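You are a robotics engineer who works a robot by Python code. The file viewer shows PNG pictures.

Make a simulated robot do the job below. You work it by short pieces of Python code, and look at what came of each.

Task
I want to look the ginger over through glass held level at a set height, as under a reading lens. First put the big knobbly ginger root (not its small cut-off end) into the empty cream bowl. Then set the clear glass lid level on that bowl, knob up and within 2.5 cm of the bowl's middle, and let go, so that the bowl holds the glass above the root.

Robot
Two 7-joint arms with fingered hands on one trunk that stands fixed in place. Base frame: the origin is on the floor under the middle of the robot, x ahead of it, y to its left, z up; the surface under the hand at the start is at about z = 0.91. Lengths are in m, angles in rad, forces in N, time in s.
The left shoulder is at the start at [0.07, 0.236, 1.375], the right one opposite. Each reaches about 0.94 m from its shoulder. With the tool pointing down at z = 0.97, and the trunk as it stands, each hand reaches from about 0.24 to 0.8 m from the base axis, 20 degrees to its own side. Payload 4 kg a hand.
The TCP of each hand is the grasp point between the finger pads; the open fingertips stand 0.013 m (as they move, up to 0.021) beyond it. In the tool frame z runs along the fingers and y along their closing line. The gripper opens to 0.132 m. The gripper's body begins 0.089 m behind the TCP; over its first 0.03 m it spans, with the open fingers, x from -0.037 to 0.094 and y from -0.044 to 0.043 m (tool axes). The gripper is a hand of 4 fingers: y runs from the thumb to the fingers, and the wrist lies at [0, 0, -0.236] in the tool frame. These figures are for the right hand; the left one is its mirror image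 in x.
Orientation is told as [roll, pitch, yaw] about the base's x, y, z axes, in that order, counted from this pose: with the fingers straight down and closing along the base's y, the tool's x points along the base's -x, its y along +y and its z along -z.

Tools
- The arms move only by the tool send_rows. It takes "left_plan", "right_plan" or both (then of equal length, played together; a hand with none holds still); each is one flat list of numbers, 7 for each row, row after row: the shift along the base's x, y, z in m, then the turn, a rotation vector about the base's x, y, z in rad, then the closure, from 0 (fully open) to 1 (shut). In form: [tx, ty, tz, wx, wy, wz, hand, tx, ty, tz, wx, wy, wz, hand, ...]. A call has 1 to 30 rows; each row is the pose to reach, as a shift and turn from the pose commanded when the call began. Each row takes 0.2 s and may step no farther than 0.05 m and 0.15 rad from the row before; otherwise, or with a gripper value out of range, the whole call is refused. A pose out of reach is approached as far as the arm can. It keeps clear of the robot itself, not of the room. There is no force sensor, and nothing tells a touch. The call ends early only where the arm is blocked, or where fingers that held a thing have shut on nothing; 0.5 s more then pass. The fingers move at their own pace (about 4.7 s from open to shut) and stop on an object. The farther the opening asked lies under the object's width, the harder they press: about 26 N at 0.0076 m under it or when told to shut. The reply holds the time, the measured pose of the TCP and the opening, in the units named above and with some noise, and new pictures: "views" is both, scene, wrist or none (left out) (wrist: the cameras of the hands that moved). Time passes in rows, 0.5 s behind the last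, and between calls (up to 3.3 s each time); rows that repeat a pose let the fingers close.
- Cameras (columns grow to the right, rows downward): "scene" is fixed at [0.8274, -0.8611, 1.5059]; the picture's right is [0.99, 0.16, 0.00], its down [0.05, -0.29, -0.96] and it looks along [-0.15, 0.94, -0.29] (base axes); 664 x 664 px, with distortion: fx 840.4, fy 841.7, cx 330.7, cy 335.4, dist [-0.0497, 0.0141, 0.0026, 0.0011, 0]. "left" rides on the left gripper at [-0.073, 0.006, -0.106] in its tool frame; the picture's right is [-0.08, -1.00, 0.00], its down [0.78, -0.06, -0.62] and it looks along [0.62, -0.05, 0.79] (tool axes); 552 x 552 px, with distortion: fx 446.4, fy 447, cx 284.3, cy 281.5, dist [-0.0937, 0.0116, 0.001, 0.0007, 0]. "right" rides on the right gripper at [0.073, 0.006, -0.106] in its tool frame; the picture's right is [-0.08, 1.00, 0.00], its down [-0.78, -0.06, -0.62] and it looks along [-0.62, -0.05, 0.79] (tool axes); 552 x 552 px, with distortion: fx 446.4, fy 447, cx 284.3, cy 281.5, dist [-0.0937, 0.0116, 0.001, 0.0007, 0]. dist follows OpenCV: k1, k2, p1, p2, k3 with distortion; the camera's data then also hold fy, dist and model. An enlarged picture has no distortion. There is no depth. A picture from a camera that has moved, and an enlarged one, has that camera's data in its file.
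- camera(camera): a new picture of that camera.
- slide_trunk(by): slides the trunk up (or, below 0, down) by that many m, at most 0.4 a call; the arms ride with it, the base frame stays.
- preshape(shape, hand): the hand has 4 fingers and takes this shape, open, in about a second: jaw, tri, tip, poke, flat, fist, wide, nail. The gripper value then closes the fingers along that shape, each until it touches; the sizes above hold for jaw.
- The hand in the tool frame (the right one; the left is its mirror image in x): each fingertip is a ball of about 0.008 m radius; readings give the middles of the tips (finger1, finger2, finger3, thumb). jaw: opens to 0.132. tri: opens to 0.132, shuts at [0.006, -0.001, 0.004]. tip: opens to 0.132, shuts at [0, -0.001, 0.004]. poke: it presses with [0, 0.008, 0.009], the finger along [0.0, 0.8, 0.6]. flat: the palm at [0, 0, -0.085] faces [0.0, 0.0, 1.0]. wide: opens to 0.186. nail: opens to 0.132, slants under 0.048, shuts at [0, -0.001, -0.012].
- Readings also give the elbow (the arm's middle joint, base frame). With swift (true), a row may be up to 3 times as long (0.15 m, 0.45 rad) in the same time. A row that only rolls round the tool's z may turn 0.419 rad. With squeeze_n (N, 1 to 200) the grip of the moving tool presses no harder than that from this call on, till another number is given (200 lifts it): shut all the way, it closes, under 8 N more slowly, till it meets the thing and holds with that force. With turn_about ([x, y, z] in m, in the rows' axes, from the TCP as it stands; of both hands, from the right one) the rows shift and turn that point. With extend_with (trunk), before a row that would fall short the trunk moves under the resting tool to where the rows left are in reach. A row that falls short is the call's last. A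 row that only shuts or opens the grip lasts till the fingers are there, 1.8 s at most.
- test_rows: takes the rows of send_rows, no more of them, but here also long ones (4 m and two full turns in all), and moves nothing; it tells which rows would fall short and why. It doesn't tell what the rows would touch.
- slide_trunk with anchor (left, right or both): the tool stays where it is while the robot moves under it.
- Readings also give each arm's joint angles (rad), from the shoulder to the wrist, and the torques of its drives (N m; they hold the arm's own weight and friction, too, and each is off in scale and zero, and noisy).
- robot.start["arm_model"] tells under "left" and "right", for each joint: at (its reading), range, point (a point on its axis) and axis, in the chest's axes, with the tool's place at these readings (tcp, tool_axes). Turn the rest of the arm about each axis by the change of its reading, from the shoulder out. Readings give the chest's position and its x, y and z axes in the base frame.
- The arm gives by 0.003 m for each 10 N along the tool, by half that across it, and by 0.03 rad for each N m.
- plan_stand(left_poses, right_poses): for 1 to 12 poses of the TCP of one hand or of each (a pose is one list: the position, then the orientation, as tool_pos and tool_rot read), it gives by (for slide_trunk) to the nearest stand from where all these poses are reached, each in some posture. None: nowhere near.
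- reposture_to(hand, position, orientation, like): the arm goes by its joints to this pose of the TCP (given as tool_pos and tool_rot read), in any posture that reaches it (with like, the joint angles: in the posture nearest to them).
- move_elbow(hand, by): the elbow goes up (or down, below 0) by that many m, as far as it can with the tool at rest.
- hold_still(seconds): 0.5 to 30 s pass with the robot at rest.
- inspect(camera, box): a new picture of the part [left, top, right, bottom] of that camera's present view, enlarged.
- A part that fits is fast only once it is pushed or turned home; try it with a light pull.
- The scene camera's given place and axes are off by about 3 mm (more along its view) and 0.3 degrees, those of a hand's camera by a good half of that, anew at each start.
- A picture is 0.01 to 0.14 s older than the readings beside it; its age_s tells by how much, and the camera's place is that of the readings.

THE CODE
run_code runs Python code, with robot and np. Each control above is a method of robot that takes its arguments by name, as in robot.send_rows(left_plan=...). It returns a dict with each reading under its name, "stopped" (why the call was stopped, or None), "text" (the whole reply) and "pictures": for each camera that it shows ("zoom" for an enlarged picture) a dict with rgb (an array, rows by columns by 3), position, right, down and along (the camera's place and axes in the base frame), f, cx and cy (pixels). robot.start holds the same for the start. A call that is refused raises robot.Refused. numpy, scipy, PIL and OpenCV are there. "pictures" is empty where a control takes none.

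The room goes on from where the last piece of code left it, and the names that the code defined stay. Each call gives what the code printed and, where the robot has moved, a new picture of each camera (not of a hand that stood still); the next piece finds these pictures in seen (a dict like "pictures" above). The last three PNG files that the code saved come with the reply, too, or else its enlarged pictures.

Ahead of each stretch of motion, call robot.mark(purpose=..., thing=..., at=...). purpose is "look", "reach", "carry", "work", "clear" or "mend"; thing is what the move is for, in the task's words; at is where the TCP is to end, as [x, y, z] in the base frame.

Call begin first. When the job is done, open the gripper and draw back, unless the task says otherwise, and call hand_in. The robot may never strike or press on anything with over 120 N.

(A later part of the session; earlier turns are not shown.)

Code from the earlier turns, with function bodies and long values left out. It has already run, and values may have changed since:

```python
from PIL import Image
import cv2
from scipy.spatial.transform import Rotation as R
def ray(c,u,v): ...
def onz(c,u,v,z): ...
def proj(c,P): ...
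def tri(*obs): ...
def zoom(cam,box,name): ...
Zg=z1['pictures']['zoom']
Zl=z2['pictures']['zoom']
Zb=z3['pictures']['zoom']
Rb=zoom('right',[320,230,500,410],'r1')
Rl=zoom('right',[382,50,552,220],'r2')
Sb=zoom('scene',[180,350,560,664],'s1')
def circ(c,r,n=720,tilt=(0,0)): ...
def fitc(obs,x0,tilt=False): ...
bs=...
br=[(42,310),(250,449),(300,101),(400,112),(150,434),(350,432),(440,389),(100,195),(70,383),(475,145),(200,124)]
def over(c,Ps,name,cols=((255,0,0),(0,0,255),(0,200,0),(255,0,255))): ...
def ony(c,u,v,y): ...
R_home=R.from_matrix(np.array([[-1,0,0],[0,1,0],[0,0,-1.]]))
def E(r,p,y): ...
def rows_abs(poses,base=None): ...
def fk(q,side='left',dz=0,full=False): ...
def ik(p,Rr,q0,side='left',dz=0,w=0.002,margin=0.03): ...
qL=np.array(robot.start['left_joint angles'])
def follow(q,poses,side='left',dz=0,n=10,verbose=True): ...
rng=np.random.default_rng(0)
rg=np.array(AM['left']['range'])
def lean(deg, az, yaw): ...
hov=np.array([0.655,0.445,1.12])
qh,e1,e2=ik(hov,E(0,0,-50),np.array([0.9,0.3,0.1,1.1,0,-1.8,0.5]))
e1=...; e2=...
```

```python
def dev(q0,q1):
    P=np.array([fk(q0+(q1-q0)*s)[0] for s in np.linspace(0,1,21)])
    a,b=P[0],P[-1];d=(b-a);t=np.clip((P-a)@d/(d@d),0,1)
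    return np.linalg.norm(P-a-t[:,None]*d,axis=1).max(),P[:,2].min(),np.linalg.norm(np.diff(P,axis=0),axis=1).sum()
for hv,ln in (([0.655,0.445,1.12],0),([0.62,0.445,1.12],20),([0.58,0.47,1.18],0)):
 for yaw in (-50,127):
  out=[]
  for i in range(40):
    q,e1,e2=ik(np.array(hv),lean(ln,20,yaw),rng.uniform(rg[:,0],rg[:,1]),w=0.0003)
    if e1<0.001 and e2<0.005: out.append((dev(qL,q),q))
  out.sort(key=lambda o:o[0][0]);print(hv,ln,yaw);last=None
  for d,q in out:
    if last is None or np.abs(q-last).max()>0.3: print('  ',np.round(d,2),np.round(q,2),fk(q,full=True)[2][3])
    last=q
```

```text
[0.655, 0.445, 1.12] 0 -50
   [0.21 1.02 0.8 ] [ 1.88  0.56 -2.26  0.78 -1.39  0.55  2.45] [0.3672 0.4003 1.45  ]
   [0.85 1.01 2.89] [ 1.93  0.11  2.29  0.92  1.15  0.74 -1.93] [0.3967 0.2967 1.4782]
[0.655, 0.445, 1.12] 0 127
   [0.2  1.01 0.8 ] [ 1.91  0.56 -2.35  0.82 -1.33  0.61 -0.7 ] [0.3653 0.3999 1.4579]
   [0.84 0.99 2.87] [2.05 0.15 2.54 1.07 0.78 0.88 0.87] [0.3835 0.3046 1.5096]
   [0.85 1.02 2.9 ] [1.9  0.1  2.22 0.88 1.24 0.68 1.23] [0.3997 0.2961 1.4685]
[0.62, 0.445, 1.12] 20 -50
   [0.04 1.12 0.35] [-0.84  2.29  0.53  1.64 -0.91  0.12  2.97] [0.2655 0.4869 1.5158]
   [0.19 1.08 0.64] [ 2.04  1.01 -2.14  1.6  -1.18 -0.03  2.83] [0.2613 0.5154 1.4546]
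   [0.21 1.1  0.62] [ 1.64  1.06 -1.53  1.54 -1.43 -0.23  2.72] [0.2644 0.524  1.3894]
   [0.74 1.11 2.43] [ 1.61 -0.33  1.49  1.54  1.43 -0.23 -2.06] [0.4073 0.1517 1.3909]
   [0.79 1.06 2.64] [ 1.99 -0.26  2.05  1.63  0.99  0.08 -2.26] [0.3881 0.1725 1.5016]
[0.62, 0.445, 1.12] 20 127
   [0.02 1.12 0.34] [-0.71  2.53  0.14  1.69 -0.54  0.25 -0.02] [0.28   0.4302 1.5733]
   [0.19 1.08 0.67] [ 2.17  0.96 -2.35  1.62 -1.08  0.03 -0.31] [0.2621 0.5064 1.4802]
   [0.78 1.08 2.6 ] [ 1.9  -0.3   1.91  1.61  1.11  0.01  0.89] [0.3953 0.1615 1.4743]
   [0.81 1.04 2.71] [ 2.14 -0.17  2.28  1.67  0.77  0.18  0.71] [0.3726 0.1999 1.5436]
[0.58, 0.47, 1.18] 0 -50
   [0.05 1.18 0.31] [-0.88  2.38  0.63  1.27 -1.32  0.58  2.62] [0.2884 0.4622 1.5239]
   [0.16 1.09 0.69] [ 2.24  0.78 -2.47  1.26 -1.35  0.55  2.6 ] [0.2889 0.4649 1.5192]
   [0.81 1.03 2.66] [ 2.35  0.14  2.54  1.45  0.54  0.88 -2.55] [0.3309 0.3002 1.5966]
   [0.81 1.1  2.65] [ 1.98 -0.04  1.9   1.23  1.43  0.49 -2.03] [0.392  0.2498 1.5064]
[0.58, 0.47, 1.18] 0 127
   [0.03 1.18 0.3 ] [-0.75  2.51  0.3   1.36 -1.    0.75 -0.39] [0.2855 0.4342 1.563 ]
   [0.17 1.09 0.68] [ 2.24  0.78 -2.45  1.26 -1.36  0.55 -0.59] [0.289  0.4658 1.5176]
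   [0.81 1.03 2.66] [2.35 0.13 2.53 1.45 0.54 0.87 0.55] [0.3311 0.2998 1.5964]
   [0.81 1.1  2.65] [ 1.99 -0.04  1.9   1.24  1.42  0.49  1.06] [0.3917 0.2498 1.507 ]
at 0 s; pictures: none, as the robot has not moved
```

```python
for hv,ln in (([0.62,0.455,1.15],10),([0.62,0.455,1.15],15),([0.63,0.45,1.13],15),([0.61,0.46,1.15],15),([0.62,0.455,1.15],20),([0.62,0.47,1.13],12)):
    q,e1,e2=ik(np.array(hv),lean(ln,20,127),np.array([2.0,0.9,-2.2,1.4,-1.2,0.2,-0.4]))
    print(hv,ln,np.round(q,2),round(e1,4),np.round(dev(qL,q),3))
q,e1,e2=ik(np.array([0.62,0.455,1.15]),lean(15,20,127),np.array([2.0,0.9,-2.2,1.4,-1.2,0.2,-0.4]))
follow(q,[([0.655,0.445,1.05],E(0,0,127)),([0.655,0.445,0.99],E(0,0,127)),([0.655,0.44,1.12],lean(8,10,127)),([0.80,0.125,1.12],lean(24,-9,127)),([0.812,0.119,1.01],lean(26,-9,127)),([0.80,0.125,1.12],lean(24,-9,150)),([0.633,0.235,1.12],lean(23,-9,171)),([0.633,0.235,1.03],lean(23,-9,171)),([0.633,0.235,1.14],lean(23,-9,171)),([0.815,0.119,1.14],lean(23,-9,171)),([0.815,0.119,1.09],lean(23,-9,171))])
```

```text
[0.62, 0.455, 1.15] 10 [ 2.1   0.87 -2.21  1.35 -1.3   0.25 -0.49] 0.0 [0.187 1.09  0.669]
[0.62, 0.455, 1.15] 15 [ 2.12  0.94 -2.19  1.47 -1.25  0.13 -0.43] 0.0 [0.189 1.098 0.654]
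[0.63, 0.45, 1.13] 15 [ 2.03  0.93 -2.14  1.43 -1.24  0.1  -0.44] 0.0 [0.194 1.083 0.663]
[0.61, 0.46, 1.15] 15 [ 2.13  0.98 -2.2   1.5  -1.26  0.12 -0.43] 0.0 [0.187 1.101 0.644]
[0.62, 0.455, 1.15] 20 [ 2.13  1.   -2.19  1.58 -1.21  0.02 -0.39] 0.0 [0.191 1.103 0.642]
[0.62, 0.47, 1.13] 12 [ 2.07  0.92 -2.22  1.38 -1.24  0.19 -0.5 ] 0.0 [0.187 1.078 0.671]
[0.655 0.445 1.05 ] [ 1.79  0.58 -2.3   0.83 -1.22  0.53 -0.65] 0.0 0.0 elbow [0.3698 0.4063 1.4198]
[0.655 0.445 0.99 ] [ 1.68  0.56 -2.32  0.79 -1.1   0.53 -0.6 ] 0.0 0.0 elbow [0.376  0.4007 1.3865]
[0.655 0.44  1.12 ] [ 1.98  0.75 -2.21  1.14 -1.23  0.34 -0.53] 0.0 0.0 elbow [0.3269 0.4524 1.4653]
[0.8   0.125 1.12 ] [ 1.77  0.15 -2.02  0.79 -1.03  0.22 -0.16] 0.0 0.0 elbow [0.4127 0.2583 1.4306]
[0.812 0.119 1.01 ] [ 1.57  0.09 -2.08  0.66 -0.84  0.16 -0.17] 0.0 0.0 elbow [0.4175 0.2385 1.3603]
[0.8   0.125 1.12 ] [ 1.71  0.16 -1.84  0.73 -1.12  0.09  0.11] 0.0 0.0 elbow [0.4148 0.2595 1.4147]
[0.633 0.235 1.12 ] [ 1.73  0.81 -1.69  1.74 -1.26 -0.17  0.76] 0.0 0.0 elbow [0.3274 0.4666 1.4134]
[0.633 0.235 1.03 ] [ 1.56  0.81 -1.72  1.7  -1.1  -0.29  0.68] 0.0 0.0 elbow [0.3311 0.4654 1.3675]
[0.633 0.235 1.14 ] [ 1.72  0.81 -1.61  1.74 -1.33 -0.16  0.75] 0.0 0.0 elbow [0.3277 0.4663 1.4136]
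[0.815 0.119 1.14 ] [ 1.73 -0.01 -1.98  0.43 -1.14  0.31  0.41] 0.0001 0.0 elbow [0.4138 0.2021 1.4164]
[0.815 0.119 1.09 ] [ 1.65  0.   -1.96  0.44 -1.07  0.24  0.41] 0.0 0.0 elbow [0.4164 0.2071 1.3894]
at 0 s; pictures: none, as the robot has not moved
```

```python
def handcam(p,Rr):
    T=(Rr*R_home).as_matrix();c=dict(robot.start['pictures']['left'])
    c['position']=np.array(p)+T@[-0.073,0.006,-0.106];c['right']=T@[-0.076,-0.997,0];c['down']=T@[0.785,-0.06,-0.616];c['along']=T@[0.615,-0.048,0.787];return c
hv=np.array([0.62,0.45,1.13]);Rh=lean(16,15,127)
print(proj(handcam(hv,Rh),[[0.657,0.445,0.985],[0.688,0.416,0.98],[0.633,0.235,1.03],[0.815,0.119,1.058]]))
q,e1,e2=ik(hv,Rh,np.array([2.05,0.9,-2.2,1.4,-1.2,0.2,-0.4]));print(q,e1,dev(qL,q))
def show(r):
    print('stopped',r['stopped'],'t',r['clock'],'pos',r['left_tool_pos'],'rot',np.degrees(r['left_tool_rot']).round(1),'w',r['left_gripper_width'])
    print(' q',r['left_joint angles'],'tq',r['left_joint torques'],'elbow',r['left_elbow'],'chest',r['chest position']);print(' tips',r['left_fingertips'])
robot.mark(purpose='reach',thing='big knobbly ginger root',at=hv.tolist())
r=robot.reposture_to(hand='left',position=hv.tolist(),orientation=Rh.as_euler('xyz').tolist(),like=q.tolist())
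cur={'p':hv.copy(),'R':Rh,'g':0.0}
show(r);print(r['text'][:400])
```

```text
[[263.1693 121.1643]
 [268.7721 179.1291]
 [ 54.8522 378.3095]
 [190.529  504.3826]]
[ 2.0941  0.9689 -2.2073  1.5108 -1.1892  0.1052 -0.4078] 3.5955060292445116e-06 (np.float64(0.1904792441367264), np.float64(1.0877336302162386), np.float64(0.650800152262526))
stopped None t 6.0 pos [0.6205, 0.4499, 1.1307] rot [-14.9   5.8 126.5] w 0.132
 q [2.051, 1.0, -2.11, 1.527, -1.25, 0.063, -0.414] tq [17.7, -6.0, 8.99, -2.67, 0.33, -0.05, 0.0] elbow [0.2641, 0.5144, 1.4582] chest [0.0053, 0.0018, 1.3752]
 tips [[-0.0232, 0.074, 0.0048], [-0.0002, 0.0741, 0.0051], [0.0224, 0.075, 0.0046], [0.0006, -0.0767, 0.0039]]
clock: 6.0
left_tool_pos: [0.6205, 0.4499, 1.1307]
left_tool_rot: [-0.26, 0.101, 2.207]
left_gripper_width: 0.132
left_shape: jaw
left_fingertips: [[-0.0232, 0.074, 0.0048], [-0.0002, 0.0741, 0.0051], [0.0224, 0.075, 0.0046], [0.0006, -0.0767, 0.0039]]
left_joint angles: [2.051, 1.0, -2.11, 1.527, -1.25, 0.063, -0.414]
left_joint torques: [17.7, -6.0, 8.99, -2.67, 0.33, -0.05, 0.0]
left_elbow: [0.
at 6 s; pictures: scene, left
```

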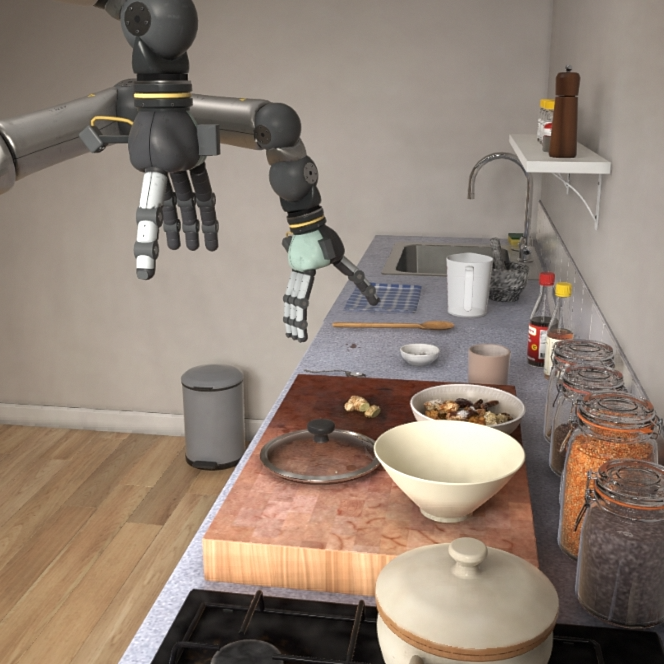

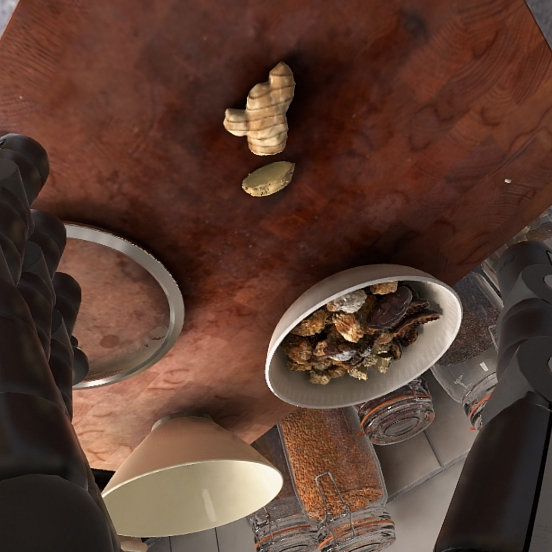

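```python
L1=seen['left']
Lg=zoom('left',[190,50,340,200],'lg')
def topview(c,x0,x1,y0,y1,z,name,px=0.0002,grid=0.01,marks=()):
    # picture: up = +x, left = +y
    xs=np.arange(x1,x0,-px);ys=np.arange(y1,y0,-px)
    X,Y=np.meshgrid(xs,ys,indexing='ij')
    q=proj(c,np.stack([X.ravel(),Y.ravel(),np.full(X.size,z)],1)).astype(np.float32)
    im=cv2.remap(c['rgb'],q[:,0].reshape(X.shape),q[:,1].reshape(X.shape),cv2.INTER_CUBIC)
    o=im.copy()
    for x in np.arange(np.ceil(x0/grid)*grid,x1,grid):
        v=int((x1-x)/px);cv2.line(o,(0,v),(im.shape[1],v),(0,255,255),1);cv2.putText(im,'%.2f'%x,(0,v-2),0,0.4,(255,255,255))
    for y in np.arange(np.ceil(y0/grid)*grid,y1,grid):
        u=int((y1-y)/px);cv2.line(o,(u,0),(u,im.shape[0]),(0,255,255),1);cv2.putText(im,'%.2f'%y,(u+2,12),0,0.4,(255,255,255))
    im=cv2.addWeighted(im,0.75,o,0.25,0)
    for (x,y,rr) in marks: cv2.circle(im,(int((y1-y)/px),int((x1-x)/px)),int(rr/px),(0,255,0),1)
    Image.fromarray(im).save(name+'.png')
topview(Lg,0.60,0.72,0.39,0.51,0.983,'top')
Lb=zoom('left',[90,352,290,552],'lb')
```

```text
at 6 s; pictures: lg.png, top.png, lb.png
```

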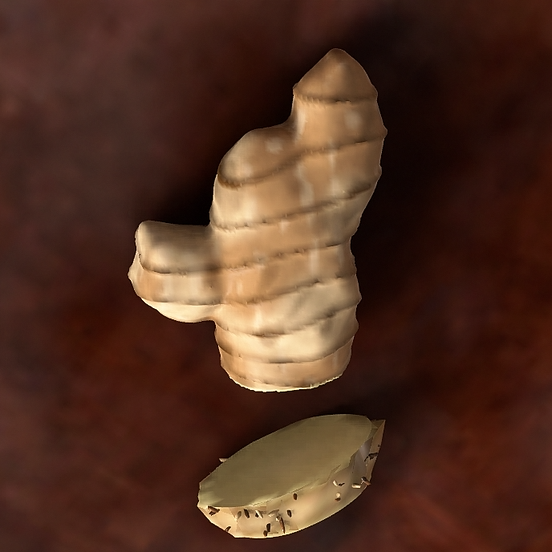

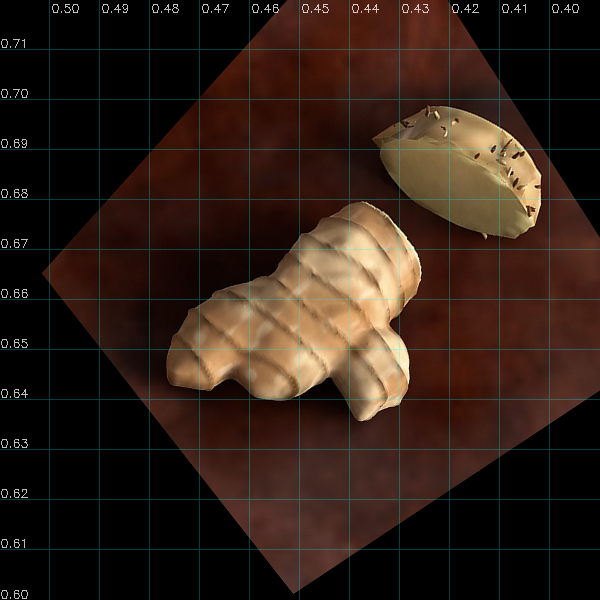

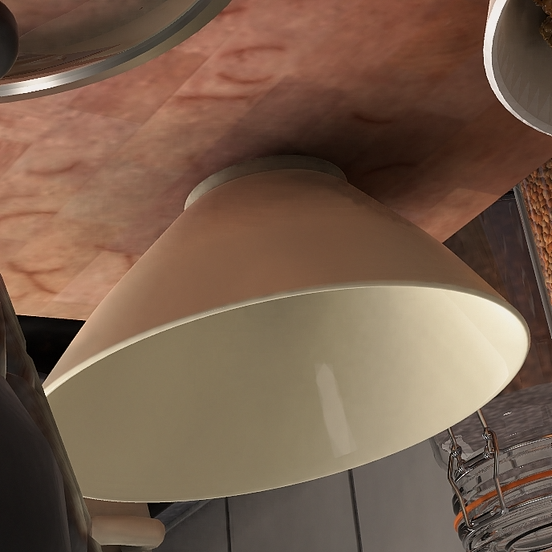

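```python
print('cutL',tri((Zg,293,355),(Lg,222,368)),'cutR',tri((Zg,365,340),(Lg,348,365)))
print('smallR',tri((Zg,403,332),(Lg,384,420)))
lb=[(531,345),(380,281),(200,316),(100,359),(470,290),(480,408),(350,468),(200,499),(100,500)]
print('bowl S+L',fitc([(Zb,bs),(Lb,lb)],[0.815,0.119,1.058,0.094]))
print('bowl R+L',fitc([(Rb,br),(Lb,lb)],[0.815,0.119,1.058,0.094]))
print('bowl all',fitc([(Zb,bs),(Rb,br),(Lb,lb)],[0.815,0.119,1.058,0.094]))
ol=[(335,48),(360,63),(378,95),(387,132),(380,180),(362,215),(351,240),(360,297),(357,330),(348,368),(320,385),(280,391),(245,387),(222,368),(214,321),(175,319),(145,303),(128,275),(136,250),(137,228),(150,221),(210,225),(215,180),(228,152),(248,131),(280,124),(291,115),(294,88),(315,65)]
O=np.array([onz(Lg,u,v,0.983)[:2] for u,v in ol])
Od=np.concatenate([np.linspace(O[i],O[(i+1)%len(O)],20,endpoint=False) for i in range(len(O))])
M=cv2.moments((O*1000).astype(np.float32));com=np.array([M['m10'],M['m01']])/M['m00']/1000;print('com',com)
for yaw in (90,97,104,112,120,130,140):
    ey=np.array([-np.sin(np.radians(yaw)),np.cos(np.radians(yaw))]);ex=np.array([np.cos(np.radians(yaw)),np.sin(np.radians(yaw))])
    a=(Od-com)@ex;b=(Od-com)@ey
    for off in (-0.004,0,0.003,0.006,0.009):
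        out=[]
        for x,s in ((-.023,1),(0,1),(.023,1),(0,-1)):
            d=a-off-x;m=abs(d)<0.008
            if not m.any(): out.append('   none   ');continue
            h=s*b[m]+np.sqrt(.008**2-d[m]**2);i=h.argmax()
            out.append('%5.1f(%4.0f)'%(s*(h[i]-.008)*1000,np.degrees(np.arcsin(d[m][i]/.008))))
        print(yaw,off,*out)
```

```text
cutL (array([0.6638, 0.4263, 0.9816]), [0.0011748802889269055, 0.0011748802889268379]) cutR (array([0.68  , 0.4392, 0.9818]), [0.0003223521724560939, 0.0003223521724560175])
smallR (array([0.6894, 0.4361, 0.9859]), [0.0009370488545396446, 0.0009370488545395687])
bowl S+L (array([0.8168, 0.1228, 1.0569, 0.0941]), np.float64(0.8390920484814899))
bowl R+L (array([0.8161, 0.1184, 1.0549, 0.0941]), np.float64(1.3799408402614255))
bowl all (array([0.8153, 0.1203, 1.0566, 0.0943]), np.float64(1.8451767444528466))
com [0.6564 0.448 ]
90 -0.004   7.6(  67)  17.9( -37)  14.1(   8) -22.1( -29)
90 0  15.0(  41)  14.9(  16)  13.9(  -5) -19.9( -30)
90 0.003  16.7(  20)  15.6(  13)  13.6( -11) -17.9( -37)
90 0.006  17.9(  35)  16.2(   5)  12.9( -13) -15.6( -37)
90 0.009  19.8(  23)  16.0(  -7)  11.9( -29) -12.5( -51)
97 -0.004  -4.7(  42)  20.4( -32)  11.4( -48) -19.9( -23)
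97 0  14.1(  60)  17.3( -52)  11.5( -10) -17.9( -32)
97 0.003  17.7(  34)  14.7(   8)  10.8( -13) -16.2( -32)
97 0.006  18.9(  12)  15.1(   6)  10.1( -19) -13.9( -43)
97 0.009  19.6(  28)  15.3(  -2)   9.0( -20) -11.0( -45)
104 -0.004  -1.8(  38)  22.3( -11)  11.2( -34) -18.1( -24)
104 0  12.9(  56)  20.2( -39)   8.9(  -1) -16.4( -24)
104 0.003  16.9(  54)  17.2( -58)   8.3( -20) -14.7( -37)
104 0.006  19.8(  29)  14.2(  -1)   7.2( -18) -12.4( -39)
104 0.009  20.8(   7)  14.2(  -1)   5.9( -27) -10.3(  -3)
112 -0.004   1.1(  39)  22.8(  12)  10.0( -29) -16.3( -16)
112 0   7.6(  76)  22.6( -17)   6.6( -59) -14.8( -31)
112 0.003  15.8(  50)  20.9( -42)   5.3( -15) -13.1( -30)
112 0.006  18.8(  44)  17.5( -59)   4.0( -28) -11.4( -30)
112 0.009  21.4(  30)  13.2(  -9)   2.4( -31) -11.7(   9)
120 -0.004   3.6(  45)  23.2( -10)   8.9( -36) -14.9( -20)
120 0   5.8(  18)  23.1(   5)   5.9( -44) -13.3( -22)
120 0.003  12.1(  67)  22.8( -16)   2.1( -11) -12.1( -20)
120 0.006  17.8(  47)  21.2( -40)   0.8( -35) -12.7(  16)
120 0.009  20.2(  37)  17.3( -59)  -1.3( -35) -13.6(  16)
130 -0.004   5.8(  45)  24.3(  10)   7.4( -27) -13.0( -10)
130 0   8.9(  22)  24.0( -19)   3.9( -46) -12.4(  23)
130 0.003   9.6(   9)  22.9( -21)  -0.0( -68) -13.8(  25)
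130 0.006  14.0(  57)  22.5(  -8)  -3.5( -34) -15.3(  27)
130 0.009  18.6(  55)  21.4( -31)  -6.3( -45) -16.2(   7)
140 -0.004   8.3(  36)  23.2(  17)   5.6( -37) -11.9(  -0)
140 0  11.1(  35)  24.3(  12)   2.3( -51) -14.6(  37)
140 0.003  12.6(  15)  24.4( -10)  -2.2( -59) -16.7(  30)
140 0.006  12.8(  -1)  23.3( -31)  -8.2( -41) -17.8(  15)
140 0.009  15.4(  55)  21.6( -16) -12.1( -56) -18.6(  16)
at 6 s; pictures: none, as the robot has not moved
```

```python
from scipy.interpolate import PchipInterpolator, CubicSpline
def path(wps,n=None,v=0.03,w=0.09,ease=True,gf=None):
    P=np.array([cur['p']]+[np.array(x[0],float) for x in wps])
    RV=np.array([[0,0,0]]+[(x[1]*cur['R'].inv()).as_rotvec() for x in wps])
    G=np.array([cur['g']]+[x[2] for x in wps])
    d=np.maximum(np.maximum(np.linalg.norm(np.diff(P,axis=0),axis=1)/v,np.linalg.norm(np.diff(RV,axis=0),axis=1)/w),1e-3)
    s=np.r_[0,np.cumsum(d)]
    n=n or int(np.ceil(s[-1]*1.25))+1
    t=np.linspace(0,1,n+1)[1:]
    if ease: t=0.35*t+0.65*(3*t*t-2*t**3)
    t=t*s[-1]
    fp=PchipInterpolator(s,P);fr=PchipInterpolator(s,RV)
    return [(fp(x),R.from_rotvec(fr(x))*cur['R'],float(np.clip(np.interp(x,s,G),0,1))) for x in t]
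def test(ps):
    t=robot.test_rows(left_plan=rows_abs(ps))['text'];print(t);return 'short' not in t
def go(ps,**k):
    r=robot.send_rows(left_plan=rows_abs(ps),**k)
    cur.update(p=np.array(ps[-1][0]),R=ps[-1][1],g=ps[-1][2]);show(r)
    if r['stopped']: print(r['text'])
    return r
gp=np.array([0.655,0.453,0.988]);Rg=E(0,0,96)
ps=path([(gp+[0,0,0.04],Rg,0.53)],n=12)
if test(ps):
    robot.mark(purpose='reach',thing='big knobbly ginger root',at=gp.tolist())
    r=go(ps)
```

```text
every row is in reach
left fingertips at the last pose, as now bent (base frame): [[0.579, 0.468, 1.023], [0.581, 0.445, 1.023], [0.584, 0.422, 1.023], [0.731, 0.461, 1.024]]
stopped None t 9.0 pos [0.6551, 0.4539, 1.0279] rot [-0.1 -0.1 95.8] w 0.0584
 q [1.765, 0.607, -2.292, 0.855, -1.189, 0.51, -1.178] tq [22.95, -2.68, 4.76, -4.65, -0.08, 0.12, -0.01] elbow [0.3676, 0.4153, 1.4094] chest [0.0059, 0.0013, 1.3729]
 tips [[-0.0228, 0.0393, 0.0051], [0.0002, 0.039, 0.0049], [0.0228, 0.0385, 0.0054], [0.0005, -0.0369, 0.0031]]
at 9 s; pictures: scene, left
```

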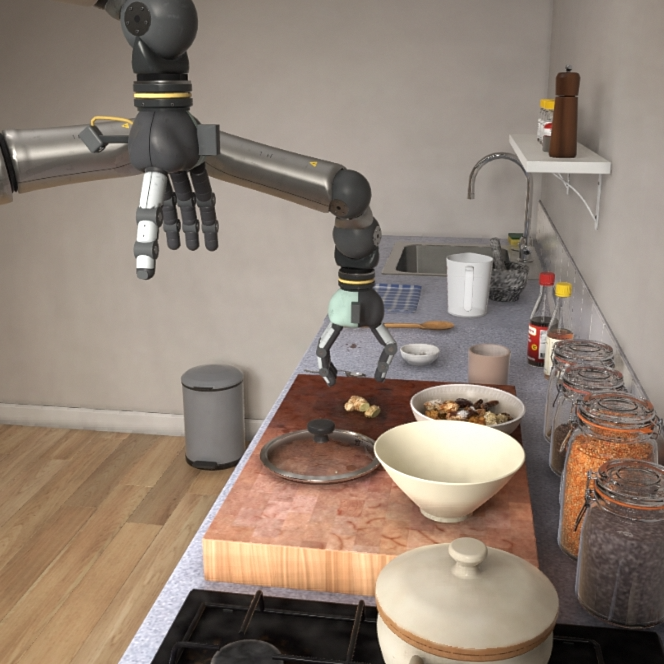

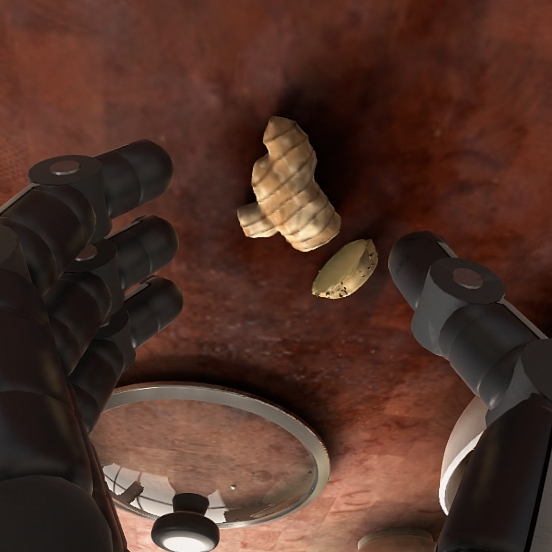

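```python
L2=seen['left']
Lg2=zoom('left',[200,100,410,310],'lg2')
T=(Rg*R_home).as_matrix()
tips=[gp+T@np.array(t) for t in r['left_fingertips']]
topview(L2,0.60,0.72,0.39,0.51,0.983,'top',marks=[(t[0],t[1],0.008) for t in tips]+[(o[0],o[1],0.0004) for o in O])
Sh=zoom('scene',[300,320,410,430],'sh')
over(Sh,[[np.array(r['left_tool_pos'])+T@np.array(t) for t in r['left_fingertips']],tips],'sh')
Ll2=robot.inspect(camera='left',box=[85,302,335,552])['pictures']['zoom']
```

```text
at 9 s; pictures: lg2.png, top.png, sh.png
```

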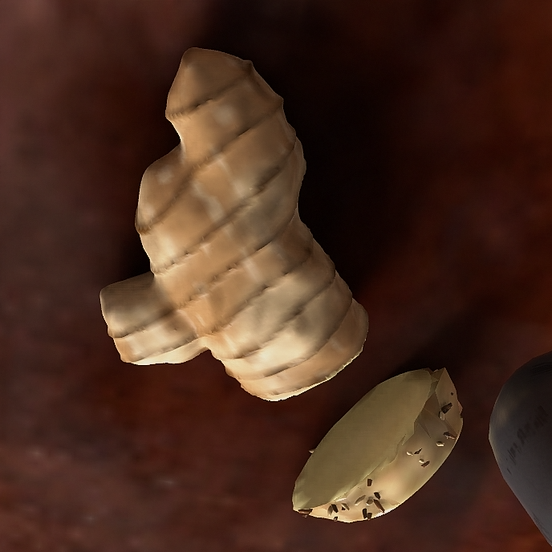

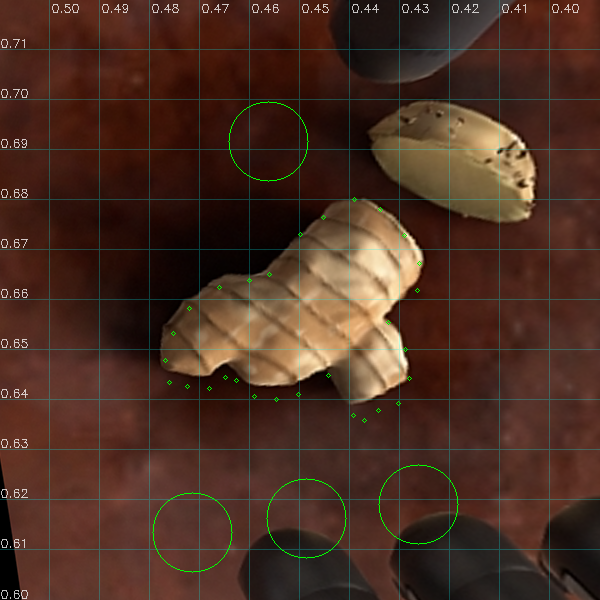

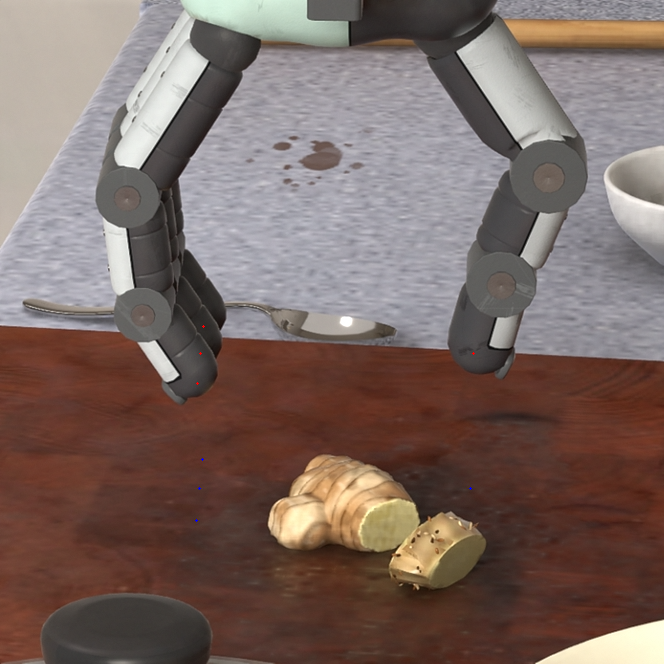

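```python
gp=np.array([0.6565,0.453,0.9885])
ps=path([(gp,Rg,0.58)],n=5)+[(gp,Rg,1.0),(gp,Rg,1.0)]
robot.mark(purpose='reach',thing='big knobbly ginger root',at=gp.tolist())
r=go(ps,squeeze_n=12)
Sh=zoom('scene',[310,350,400,440],'sh')
```

```text
stopped None t 13.0 pos [0.6571, 0.4535, 0.9884] rot [-0.1 -0.2 95.8] w 0.0196
 q [1.651, 0.588, -2.217, 0.764, -1.173, 0.466, -1.216] tq [22.43, -0.7, 4.63, -3.52, -0.1, 0.13, 0.11] elbow [0.374, 0.4067, 1.3793] chest [0.0051, 0.0018, 1.3745]
 tips [[-0.0231, 0.009, 0.0049], [-0.0004, 0.0149, 0.0054], [0.023, 0.0203, 0.0065], [-0.0002, -0.0224, 0.0028]]
at 13 s; pictures: scene, left, sh.png
```

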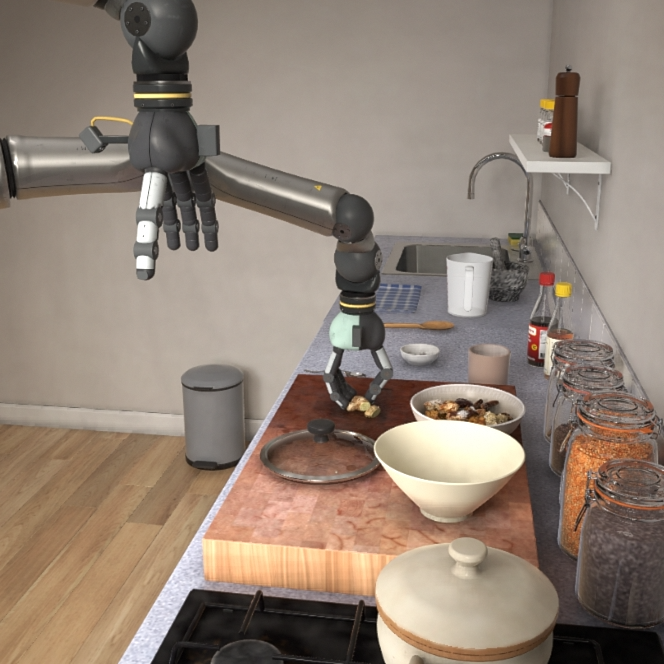

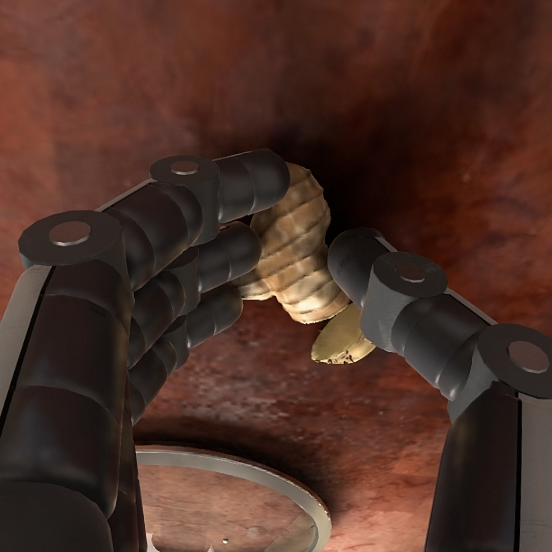

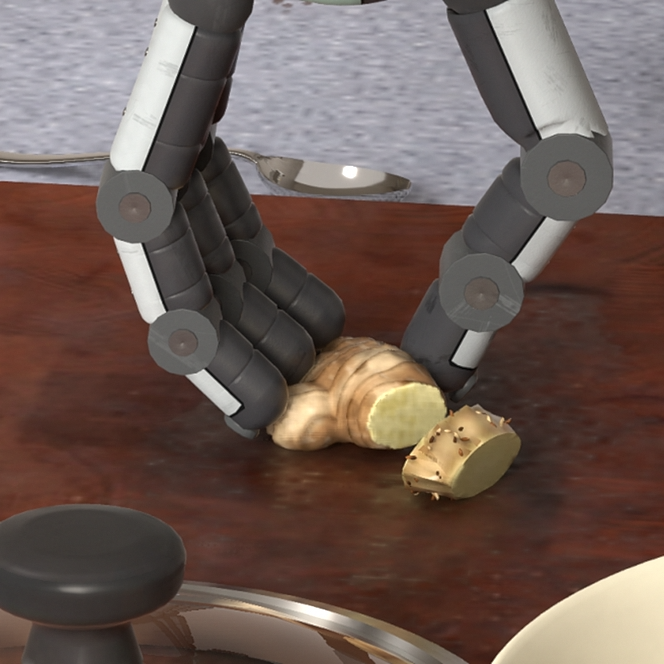

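```python
L3=seen['left']
Lg3=zoom('left',[200,130,440,370],'lg3')
for n,a,b,c in (('small corner',(384,420),(444,368),None),):
    print(n,tri((Lg,*a),(Lg2,*b)))
print('crumb',tri((L2,233,487),(L3,225,540)),tri((L2,233,487),(L3,225,540),(Rl,309,397)),tri((L2,233,487),(L3,225,540),(Zl,383,429)))
topview(L3,0.60,0.72,0.39,0.51,0.981,'top',marks=[(o[0],o[1],0.0004) for o in O])
```

```text
small corner (array([0.6948, 0.4344, 0.9794]), [0.0002867532521632212, 0.00028675325216333193])
crumb (array([0.6619, 0.2018, 0.9714]), [8.156564206170714e-05, 8.156564206149212e-05]) (array([0.6617, 0.1994, 0.9701]), [0.00030047058647803655, 0.0005480778259107307, 0.0008239829912059159]) (array([0.6614, 0.2052, 0.9729]), [0.00027729394972883883, 0.0004791683166023097, 0.0006681238931585447])
at 13 s; pictures: lg3.png, top.png
```

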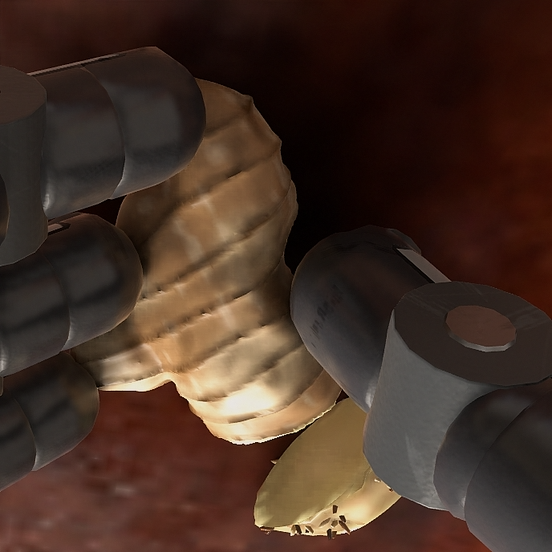

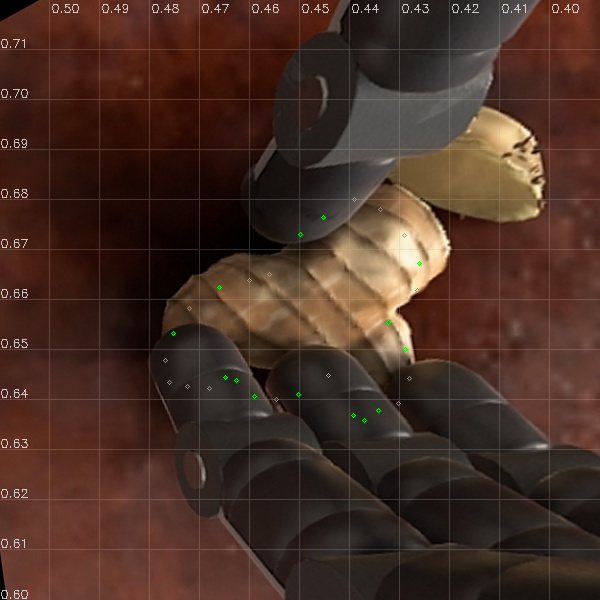

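```python
robot.mark(purpose='carry',thing='big knobbly ginger root',at=[0.815,0.12,1.005])
r=go(path([(gp+[0,0,0.035],Rg,1.0)],n=4))
Sh=zoom('scene',[310,340,400,430],'sh')
Lg4=zoom('left',[200,130,440,370],'lg4')
```

```text
stopped stopped in row 4 (left hand): the held thing left the tool; the commanded pose is now the measured one t 14.4 pos [0.6584, 0.4537, 1.0226] rot [-0.1 -0.1 95.8] w 0.0
 q [1.719, 0.602, -2.217, 0.798, -1.232, 0.469, -1.23] tq [22.27, -1.83, 4.62, -4.25, -0.1, 0.11, 0.03] elbow [0.3715, 0.4113, 1.4015] chest [0.0052, 0.0021, 1.3745]
 tips [[-0.0238, 0.0033, 0.0058], [-0.0002, 0.0062, 0.0049], [0.0226, 0.0076, 0.0045], [0.0002, -0.0113, 0.0031]]
clock: 14.4
left_tool_pos: [0.6584, 0.4537, 1.0226]
left_tool_rot: [-0.001, -0.001, 1.672]
left_gripper_width: 0.0
left_shape: jaw
left_fingertips: [[-0.0238, 0.0033, 0.0058], [-0.0002, 0.0062, 0.0049], [0.0226, 0.0076, 0.0045], [0.0002, -0.0113, 0.0031]]
left_joint angles: [1.719, 0.602, -2.217, 0.798, -1.232, 0.469, -1.23]
left_joint torques: [22.27, -1.83, 4.62, -4.25, -0.1, 0.11, 0.03]
left_elbow: [0.3715, 0.4113, 1.4015]
right_tool_pos: [0.5123, -0.0122, 1.3249]
right_tool_rot: [-0.001, 0.002, -0.001]
right_gripper_width: 0.132
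right_shape: jaw
right_fingertips: [[0.0236, 0.0735, 0.005], [0.0003, 0.0741, 0.0045], [-0.0231, 0.0736, 0.0048], [-0.0003, -0.0746, 0.0044]]
right_joint angles: [2.426, 0.096, -2.007, 1.477, -1.351, 0.873, 1.286]
right_joint torques: [12.22, 3.17, 4.2, -4.96, 0.08, 0.06, -0.03]
right_elbow: [0.3114, -0.2402, 1.6293]
left joints allow a turn about the tool's z of: [1.92, -4.363]
trunk travel left (down, up): [-0.854, 0.086]
chest position: [0.0052, 0.0021, 1.3745]
chest axes: [[1.0, 0.0, -0.0041], [0.0, 1.0, -0.0015], [0.0041, 0.0015, 1.0]]
stopped in row 4 (left hand): the held thing left the tool; the commanded pose is now the measured one
at 14 s; pictures: scene, left, sh.png, lg4.png
```

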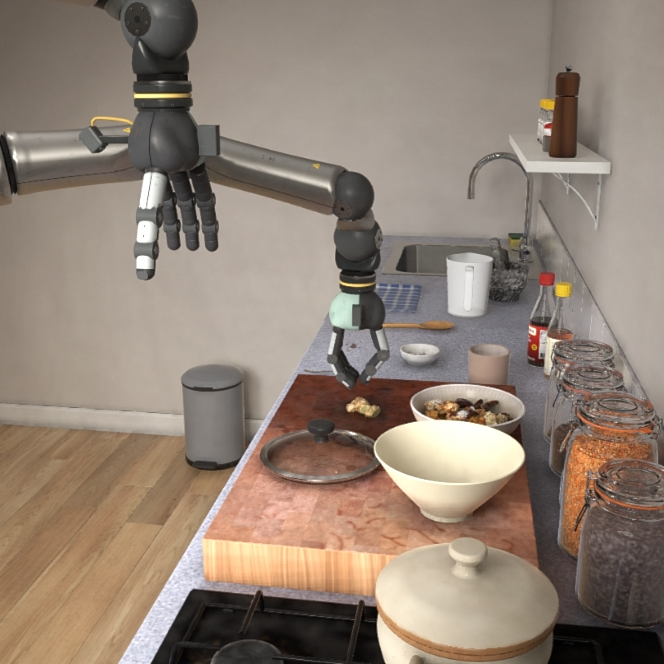

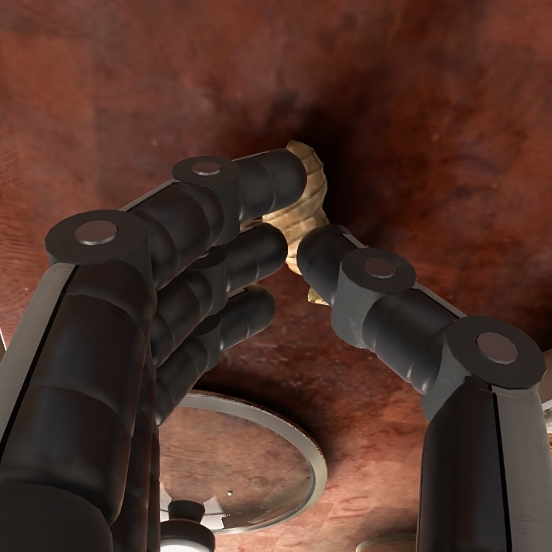

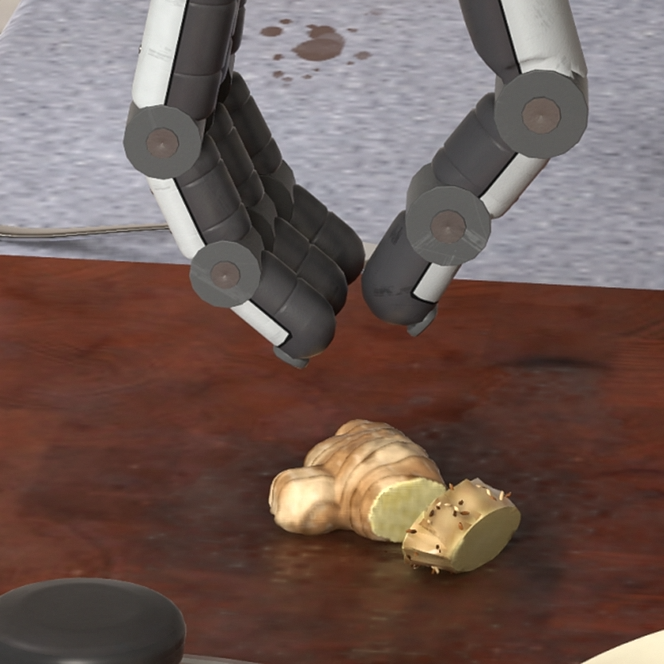

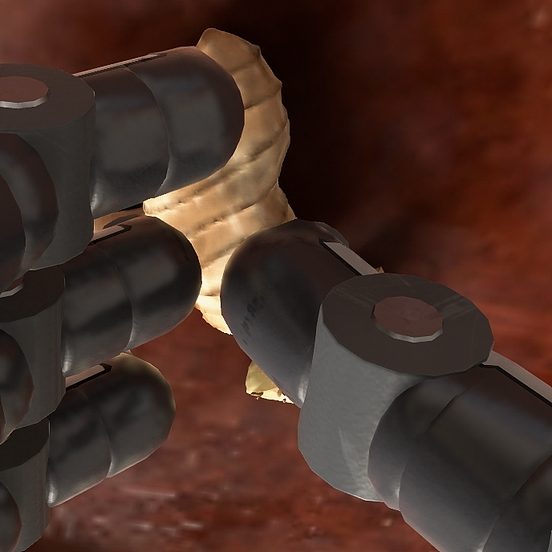

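```python
cur.update(p=np.array(r['left_tool_pos']),R=R.from_euler('xyz',r['left_tool_rot']),g=1.0)
L4=seen['left'];r4=r
def warp(c,x0,x1,y0,y1,z,px=0.0005):
    xs=np.arange(x1,x0,-px);ys=np.arange(y1,y0,-px);X,Y=np.meshgrid(xs,ys,indexing='ij')
    q=proj(c,np.stack([X.ravel(),Y.ravel(),np.full(X.size,z)],1)).astype(np.float32)
    im=cv2.remap(c['rgb'],q[:,0].reshape(X.shape),q[:,1].reshape(X.shape),cv2.INTER_LINEAR).astype(np.float32)
    m=((im[...,0]>1.55*im[...,1])&(im[...,0]>55)).astype(np.uint8);m=cv2.erode(cv2.morphologyEx(m,cv2.MORPH_CLOSE,np.ones((5,5))),np.ones((21,21)))
    g=np.log(im.sum(2)+10);g=cv2.GaussianBlur(g,(0,0),1.5)-cv2.GaussianBlur(g,(0,0),6)
    return g,m>0
def best(c1,c2,box):
    out=[]
    for z in np.arange(0.962,0.980,0.001):
        a,ma=warp(c1,*box,z);b,mb=warp(c2,*box,z);m=ma&mb
        out.append(np.corrcoef(a[m],b[m])[0,1])
    return np.round(out,2),0.962+0.001*np.argmax(out)
box=(0.55,0.78,0.33,0.55)
for n,(a,b) in dict(L1L2=(L1,L2),L1L3=(L1,L3),L2L3=(L2,L3),L3L4=(L3,L4),L1L4=(L1,L4),ZlL3=(Zg,L3),SbL1=(Sb,L1)).items(): print(n,*best(a,b,box))
for n,a,b in (('tip',(335,48),(188,47)),('knobcorner',(137,228),(100,292)),('ring R',(387,132),(283,100)),('waist',(351,240),(299,218)),('crook2',(214,321),(208,348)),('crook1',(210,225),(153,272)),('notch',(291,117),(182,142))):
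    print(n,tri((Lg,*a),(Lg2,*b)))
T=(cur['R']*R_home).as_matrix()
print(proj(Sh,[cur['p']+T@np.array(t) for t in r['left_fingertips']]))
print(proj(Lg4,[cur['p']+T@np.array(t) for t in r['left_fingertips']]))
```

```text
L1L2 [0.04 0.09 0.16 0.24 0.35 0.48 0.61 0.73 0.81 0.82 0.78 0.68 0.56 0.42
 0.3  0.21 0.13 0.07 0.03] 0.971
L1L3 [0.05 0.07 0.08 0.07 0.09 0.15 0.26 0.42 0.61 0.76 0.8  0.69 0.5  0.31
 0.18 0.09 0.06 0.04 0.02] 0.972
L2L3 [0.28 0.34 0.41 0.47 0.56 0.65 0.74 0.82 0.89 0.94 0.96 0.94 0.89 0.82
 0.72 0.61 0.5  0.39 0.31] 0.972
L3L4 [0.46 0.49 0.54 0.56 0.59 0.6  0.62 0.61 0.58 0.55 0.49 0.43 0.36 0.3
 0.24 0.19 0.14 0.11 0.08] 0.968
L1L4 [ 0.14  0.17  0.2   0.22  0.26  0.28  0.31  0.32  0.32  0.3   0.28  0.23
  0.19  0.15  0.11  0.08  0.05  0.02 -0.  ] 0.969
ZlL3 [-0.03  0.02  0.01 -0.04 -0.01  0.07 -0.01 -0.03  0.01 -0.04 -0.09  0.1
  0.29  0.03 -0.1  -0.02 -0.    0.06 -0.08] 0.974
SbL1 [-0.01 -0.05 -0.03  0.    0.01 -0.02 -0.04 -0.06  0.   -0.02 -0.05  0.19
  0.51  0.28 -0.02 -0.06 -0.02  0.02  0.05] 0.974
tip (array([0.6469, 0.4753, 0.975 ]), [0.00016929139782279322, 0.00016929139782277298])
knobcorner (array([0.6394, 0.4349, 0.9739]), [3.93488419323889e-05, 3.934884193247627e-05])
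ring R (array([0.6608, 0.4715, 0.978 ]), [0.00017425024586685358, 0.00017425024586692042])
waist (array([0.6665, 0.4557, 0.9803]), [2.98718869104328e-05, 2.9871886910314805e-05])
crook2 (array([0.6573, 0.4312, 0.9793]), [9.71063269007757e-05, 9.710632690069575e-05])
crook1 (array([0.6467, 0.4432, 0.9795]), [0.00038981520042150666, 0.0003898152004216626])
notch (array([0.6478, 0.4631, 0.9767]), [0.0007544399833290871, 0.0007544399833290074])
[[344.7415 277.5582]
 [328.7297 308.9924]
 [319.0023 342.4265]
 [405.6758 303.7279]]
[[175.0858  85.8639]
 [141.1497 255.5978]
 [124.1842 387.9796]
 [272.8538 274.285 ]]
at 14 s; pictures: none, as the robot has not moved
```

```python
Sf=zoom('scene',[330,360,380,410],'sf')
tp=[cur['p']+T@np.array(t) for t in r['left_fingertips']]
def balls(c,pts,name,rad=0.008):
    im=c['rgb'].copy()
    for p in pts:
        d=p-c['position'];d/=np.linalg.norm(d);a=np.cross(d,[0,0,1]);a/=np.linalg.norm(a);b=np.cross(d,a)
        t=np.linspace(0,2*np.pi,60)[:,None]
        cv2.polylines(im,[proj(c,p+rad*(np.cos(t)*a+np.sin(t)*b)).round().astype(np.int32)],True,(0,255,0),1)
    Image.fromarray(im).save(name+'.png')
balls(Sf,tp,'sf');balls(Lg4,tp,'lf')
print(tp[2],tri((Sh,302,322),(Lg4,120,408)));print(tp[3],tri((Sh,396,291),(Lg4,284,285)))
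```

```text
[0.6531 0.4305 1.0181] (array([0.6511, 0.4304, 1.0228]), [0.0017019437857127458, 0.0017019437857128])
[0.6697 0.4546 1.0195] (array([0.6691, 0.4552, 1.0227]), [0.0016602215666728132, 0.0016602215666729682])
at 14 s; pictures: sf.png, lf.png
```

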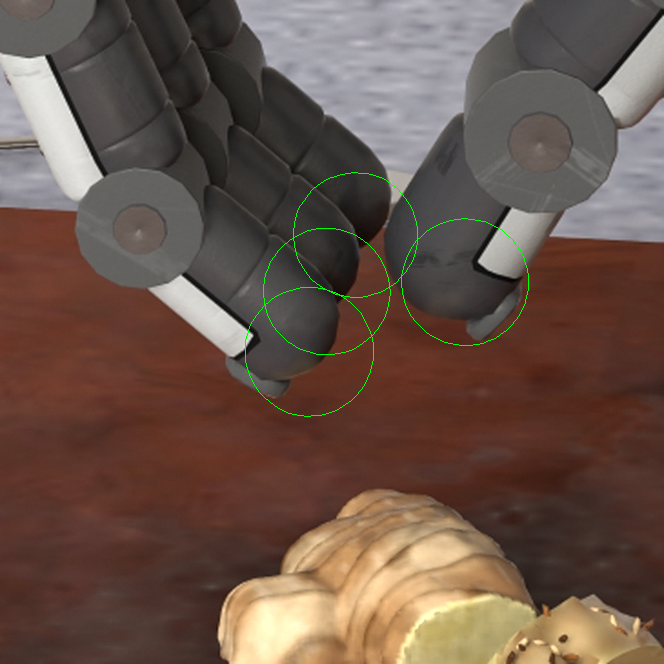

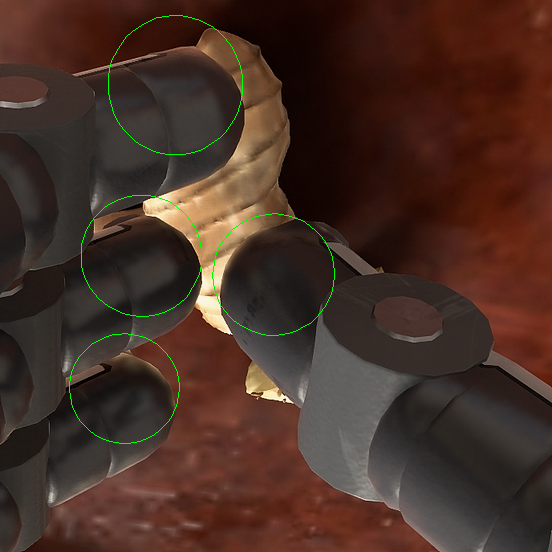

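```python
robot.mark(purpose='mend',thing='big knobbly ginger root',at=[0.658,0.453,0.983])
Rg=E(0,0,100)
p1=np.array([0.658,0.4535,1.012])
ps=[(p,Rr,0.64) for p,Rr,g in path([(p1,Rg,0.64)],n=7)]
r=go(ps)
L5=robot.camera(camera='left')['pictures']['left']
T=(Rg*R_home).as_matrix()
tips=[p1+T@np.array(t) for t in r['left_fingertips']]
Lg5=zoom('left',[180,100,440,360],'lg5')
topview(Lg5,0.60,0.72,0.39,0.51,0.979,'top',marks=[(t[0],t[1],0.008) for t in tips])
```

```text
stopped None t 16.5 pos [0.6575, 0.4535, 1.0135] rot [-0.1  0.2 99.7] w 0.0466
 q [1.693, 0.606, -2.192, 0.789, -1.225, 0.456, -1.168] tq [23.23, -1.05, 4.87, -4.02, 0.0, 0.03, 0.04] elbow [0.3704, 0.4123, 1.3897] chest [0.0052, 0.002, 1.3745]
 tips [[-0.0229, 0.0316, 0.005], [0.0003, 0.0304, 0.0057], [0.0229, 0.0326, 0.005], [0.0007, -0.0325, 0.0047]]
at 17 s; pictures: scene, left, lg5.png, top.png
```

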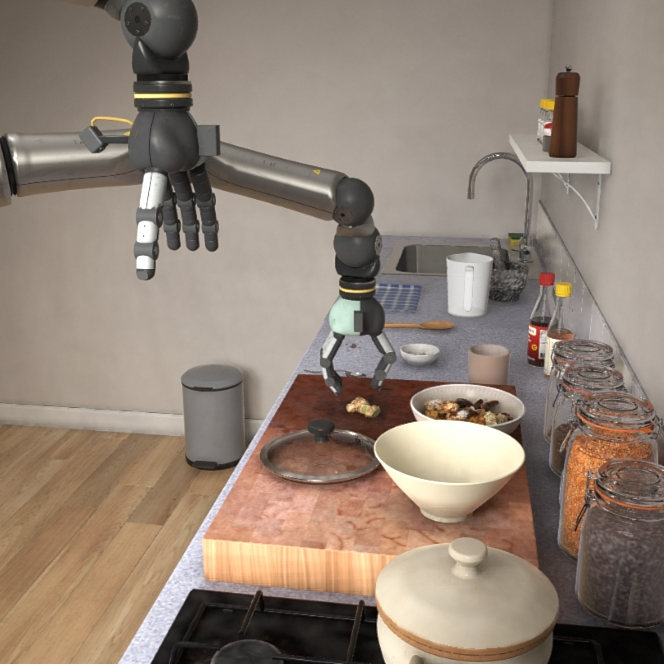

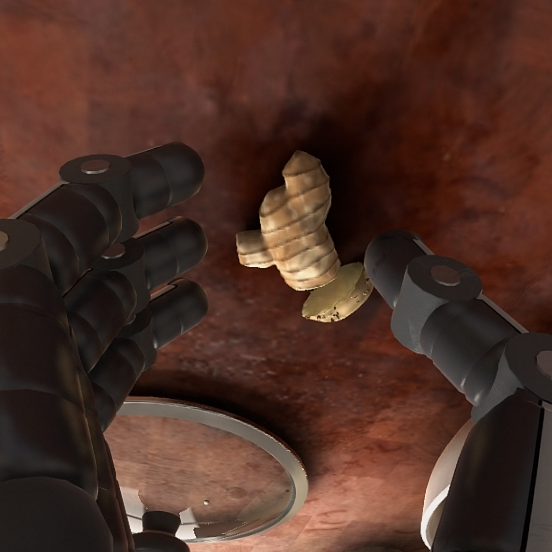

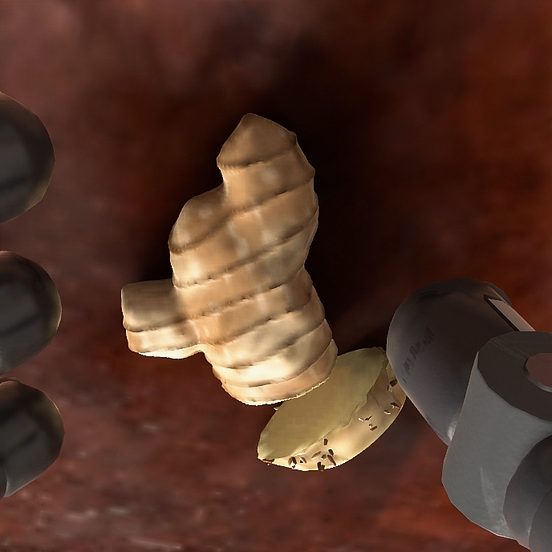

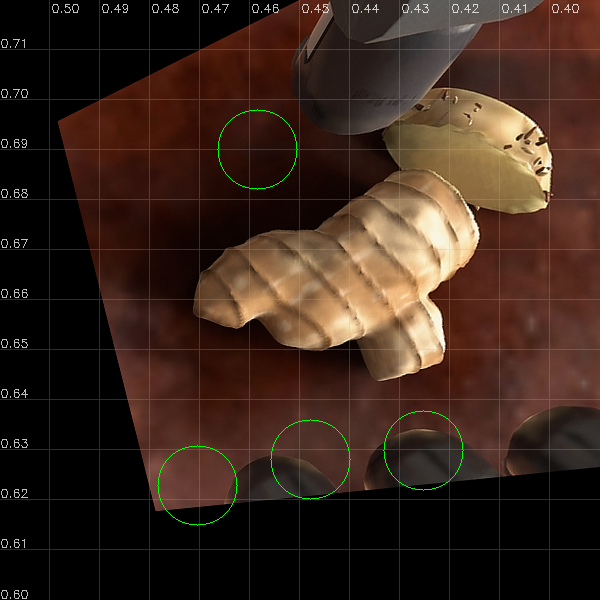

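```python
Rg=E(0,0,90);gp=np.array([0.6625,0.4485,0.9825])
robot.mark(purpose='mend',thing='big knobbly ginger root',at=gp.tolist())
r=go(path([(gp+[0,0,0.015],Rg,0.64),(gp,Rg,0.64)],n=7))
Sf=zoom('scene',[325,375,395,430],'sf')
L6=robot.camera(camera='left')['pictures']['left']
Lg6=zoom('left',[180,120,440,380],'lg6')
```

```text
stopped None t 18.2 pos [0.6613, 0.4489, 0.984] rot [ 0.  0. 90.] w 0.0466
 q [1.641, 0.559, -2.241, 0.737, -1.155, 0.496, -1.309] tq [23.83, -0.24, 4.52, -4.19, 0.07, -0.06, 0.1] elbow [0.3766, 0.3981, 1.378] chest [0.0055, 0.002, 1.3745]
 tips [[-0.0229, 0.0316, 0.005], [0.0003, 0.0304, 0.0057], [0.0229, 0.0326, 0.005], [0.0007, -0.0325, 0.0047]]
at 18 s; pictures: scene, left, sf.png, lg6.png
```

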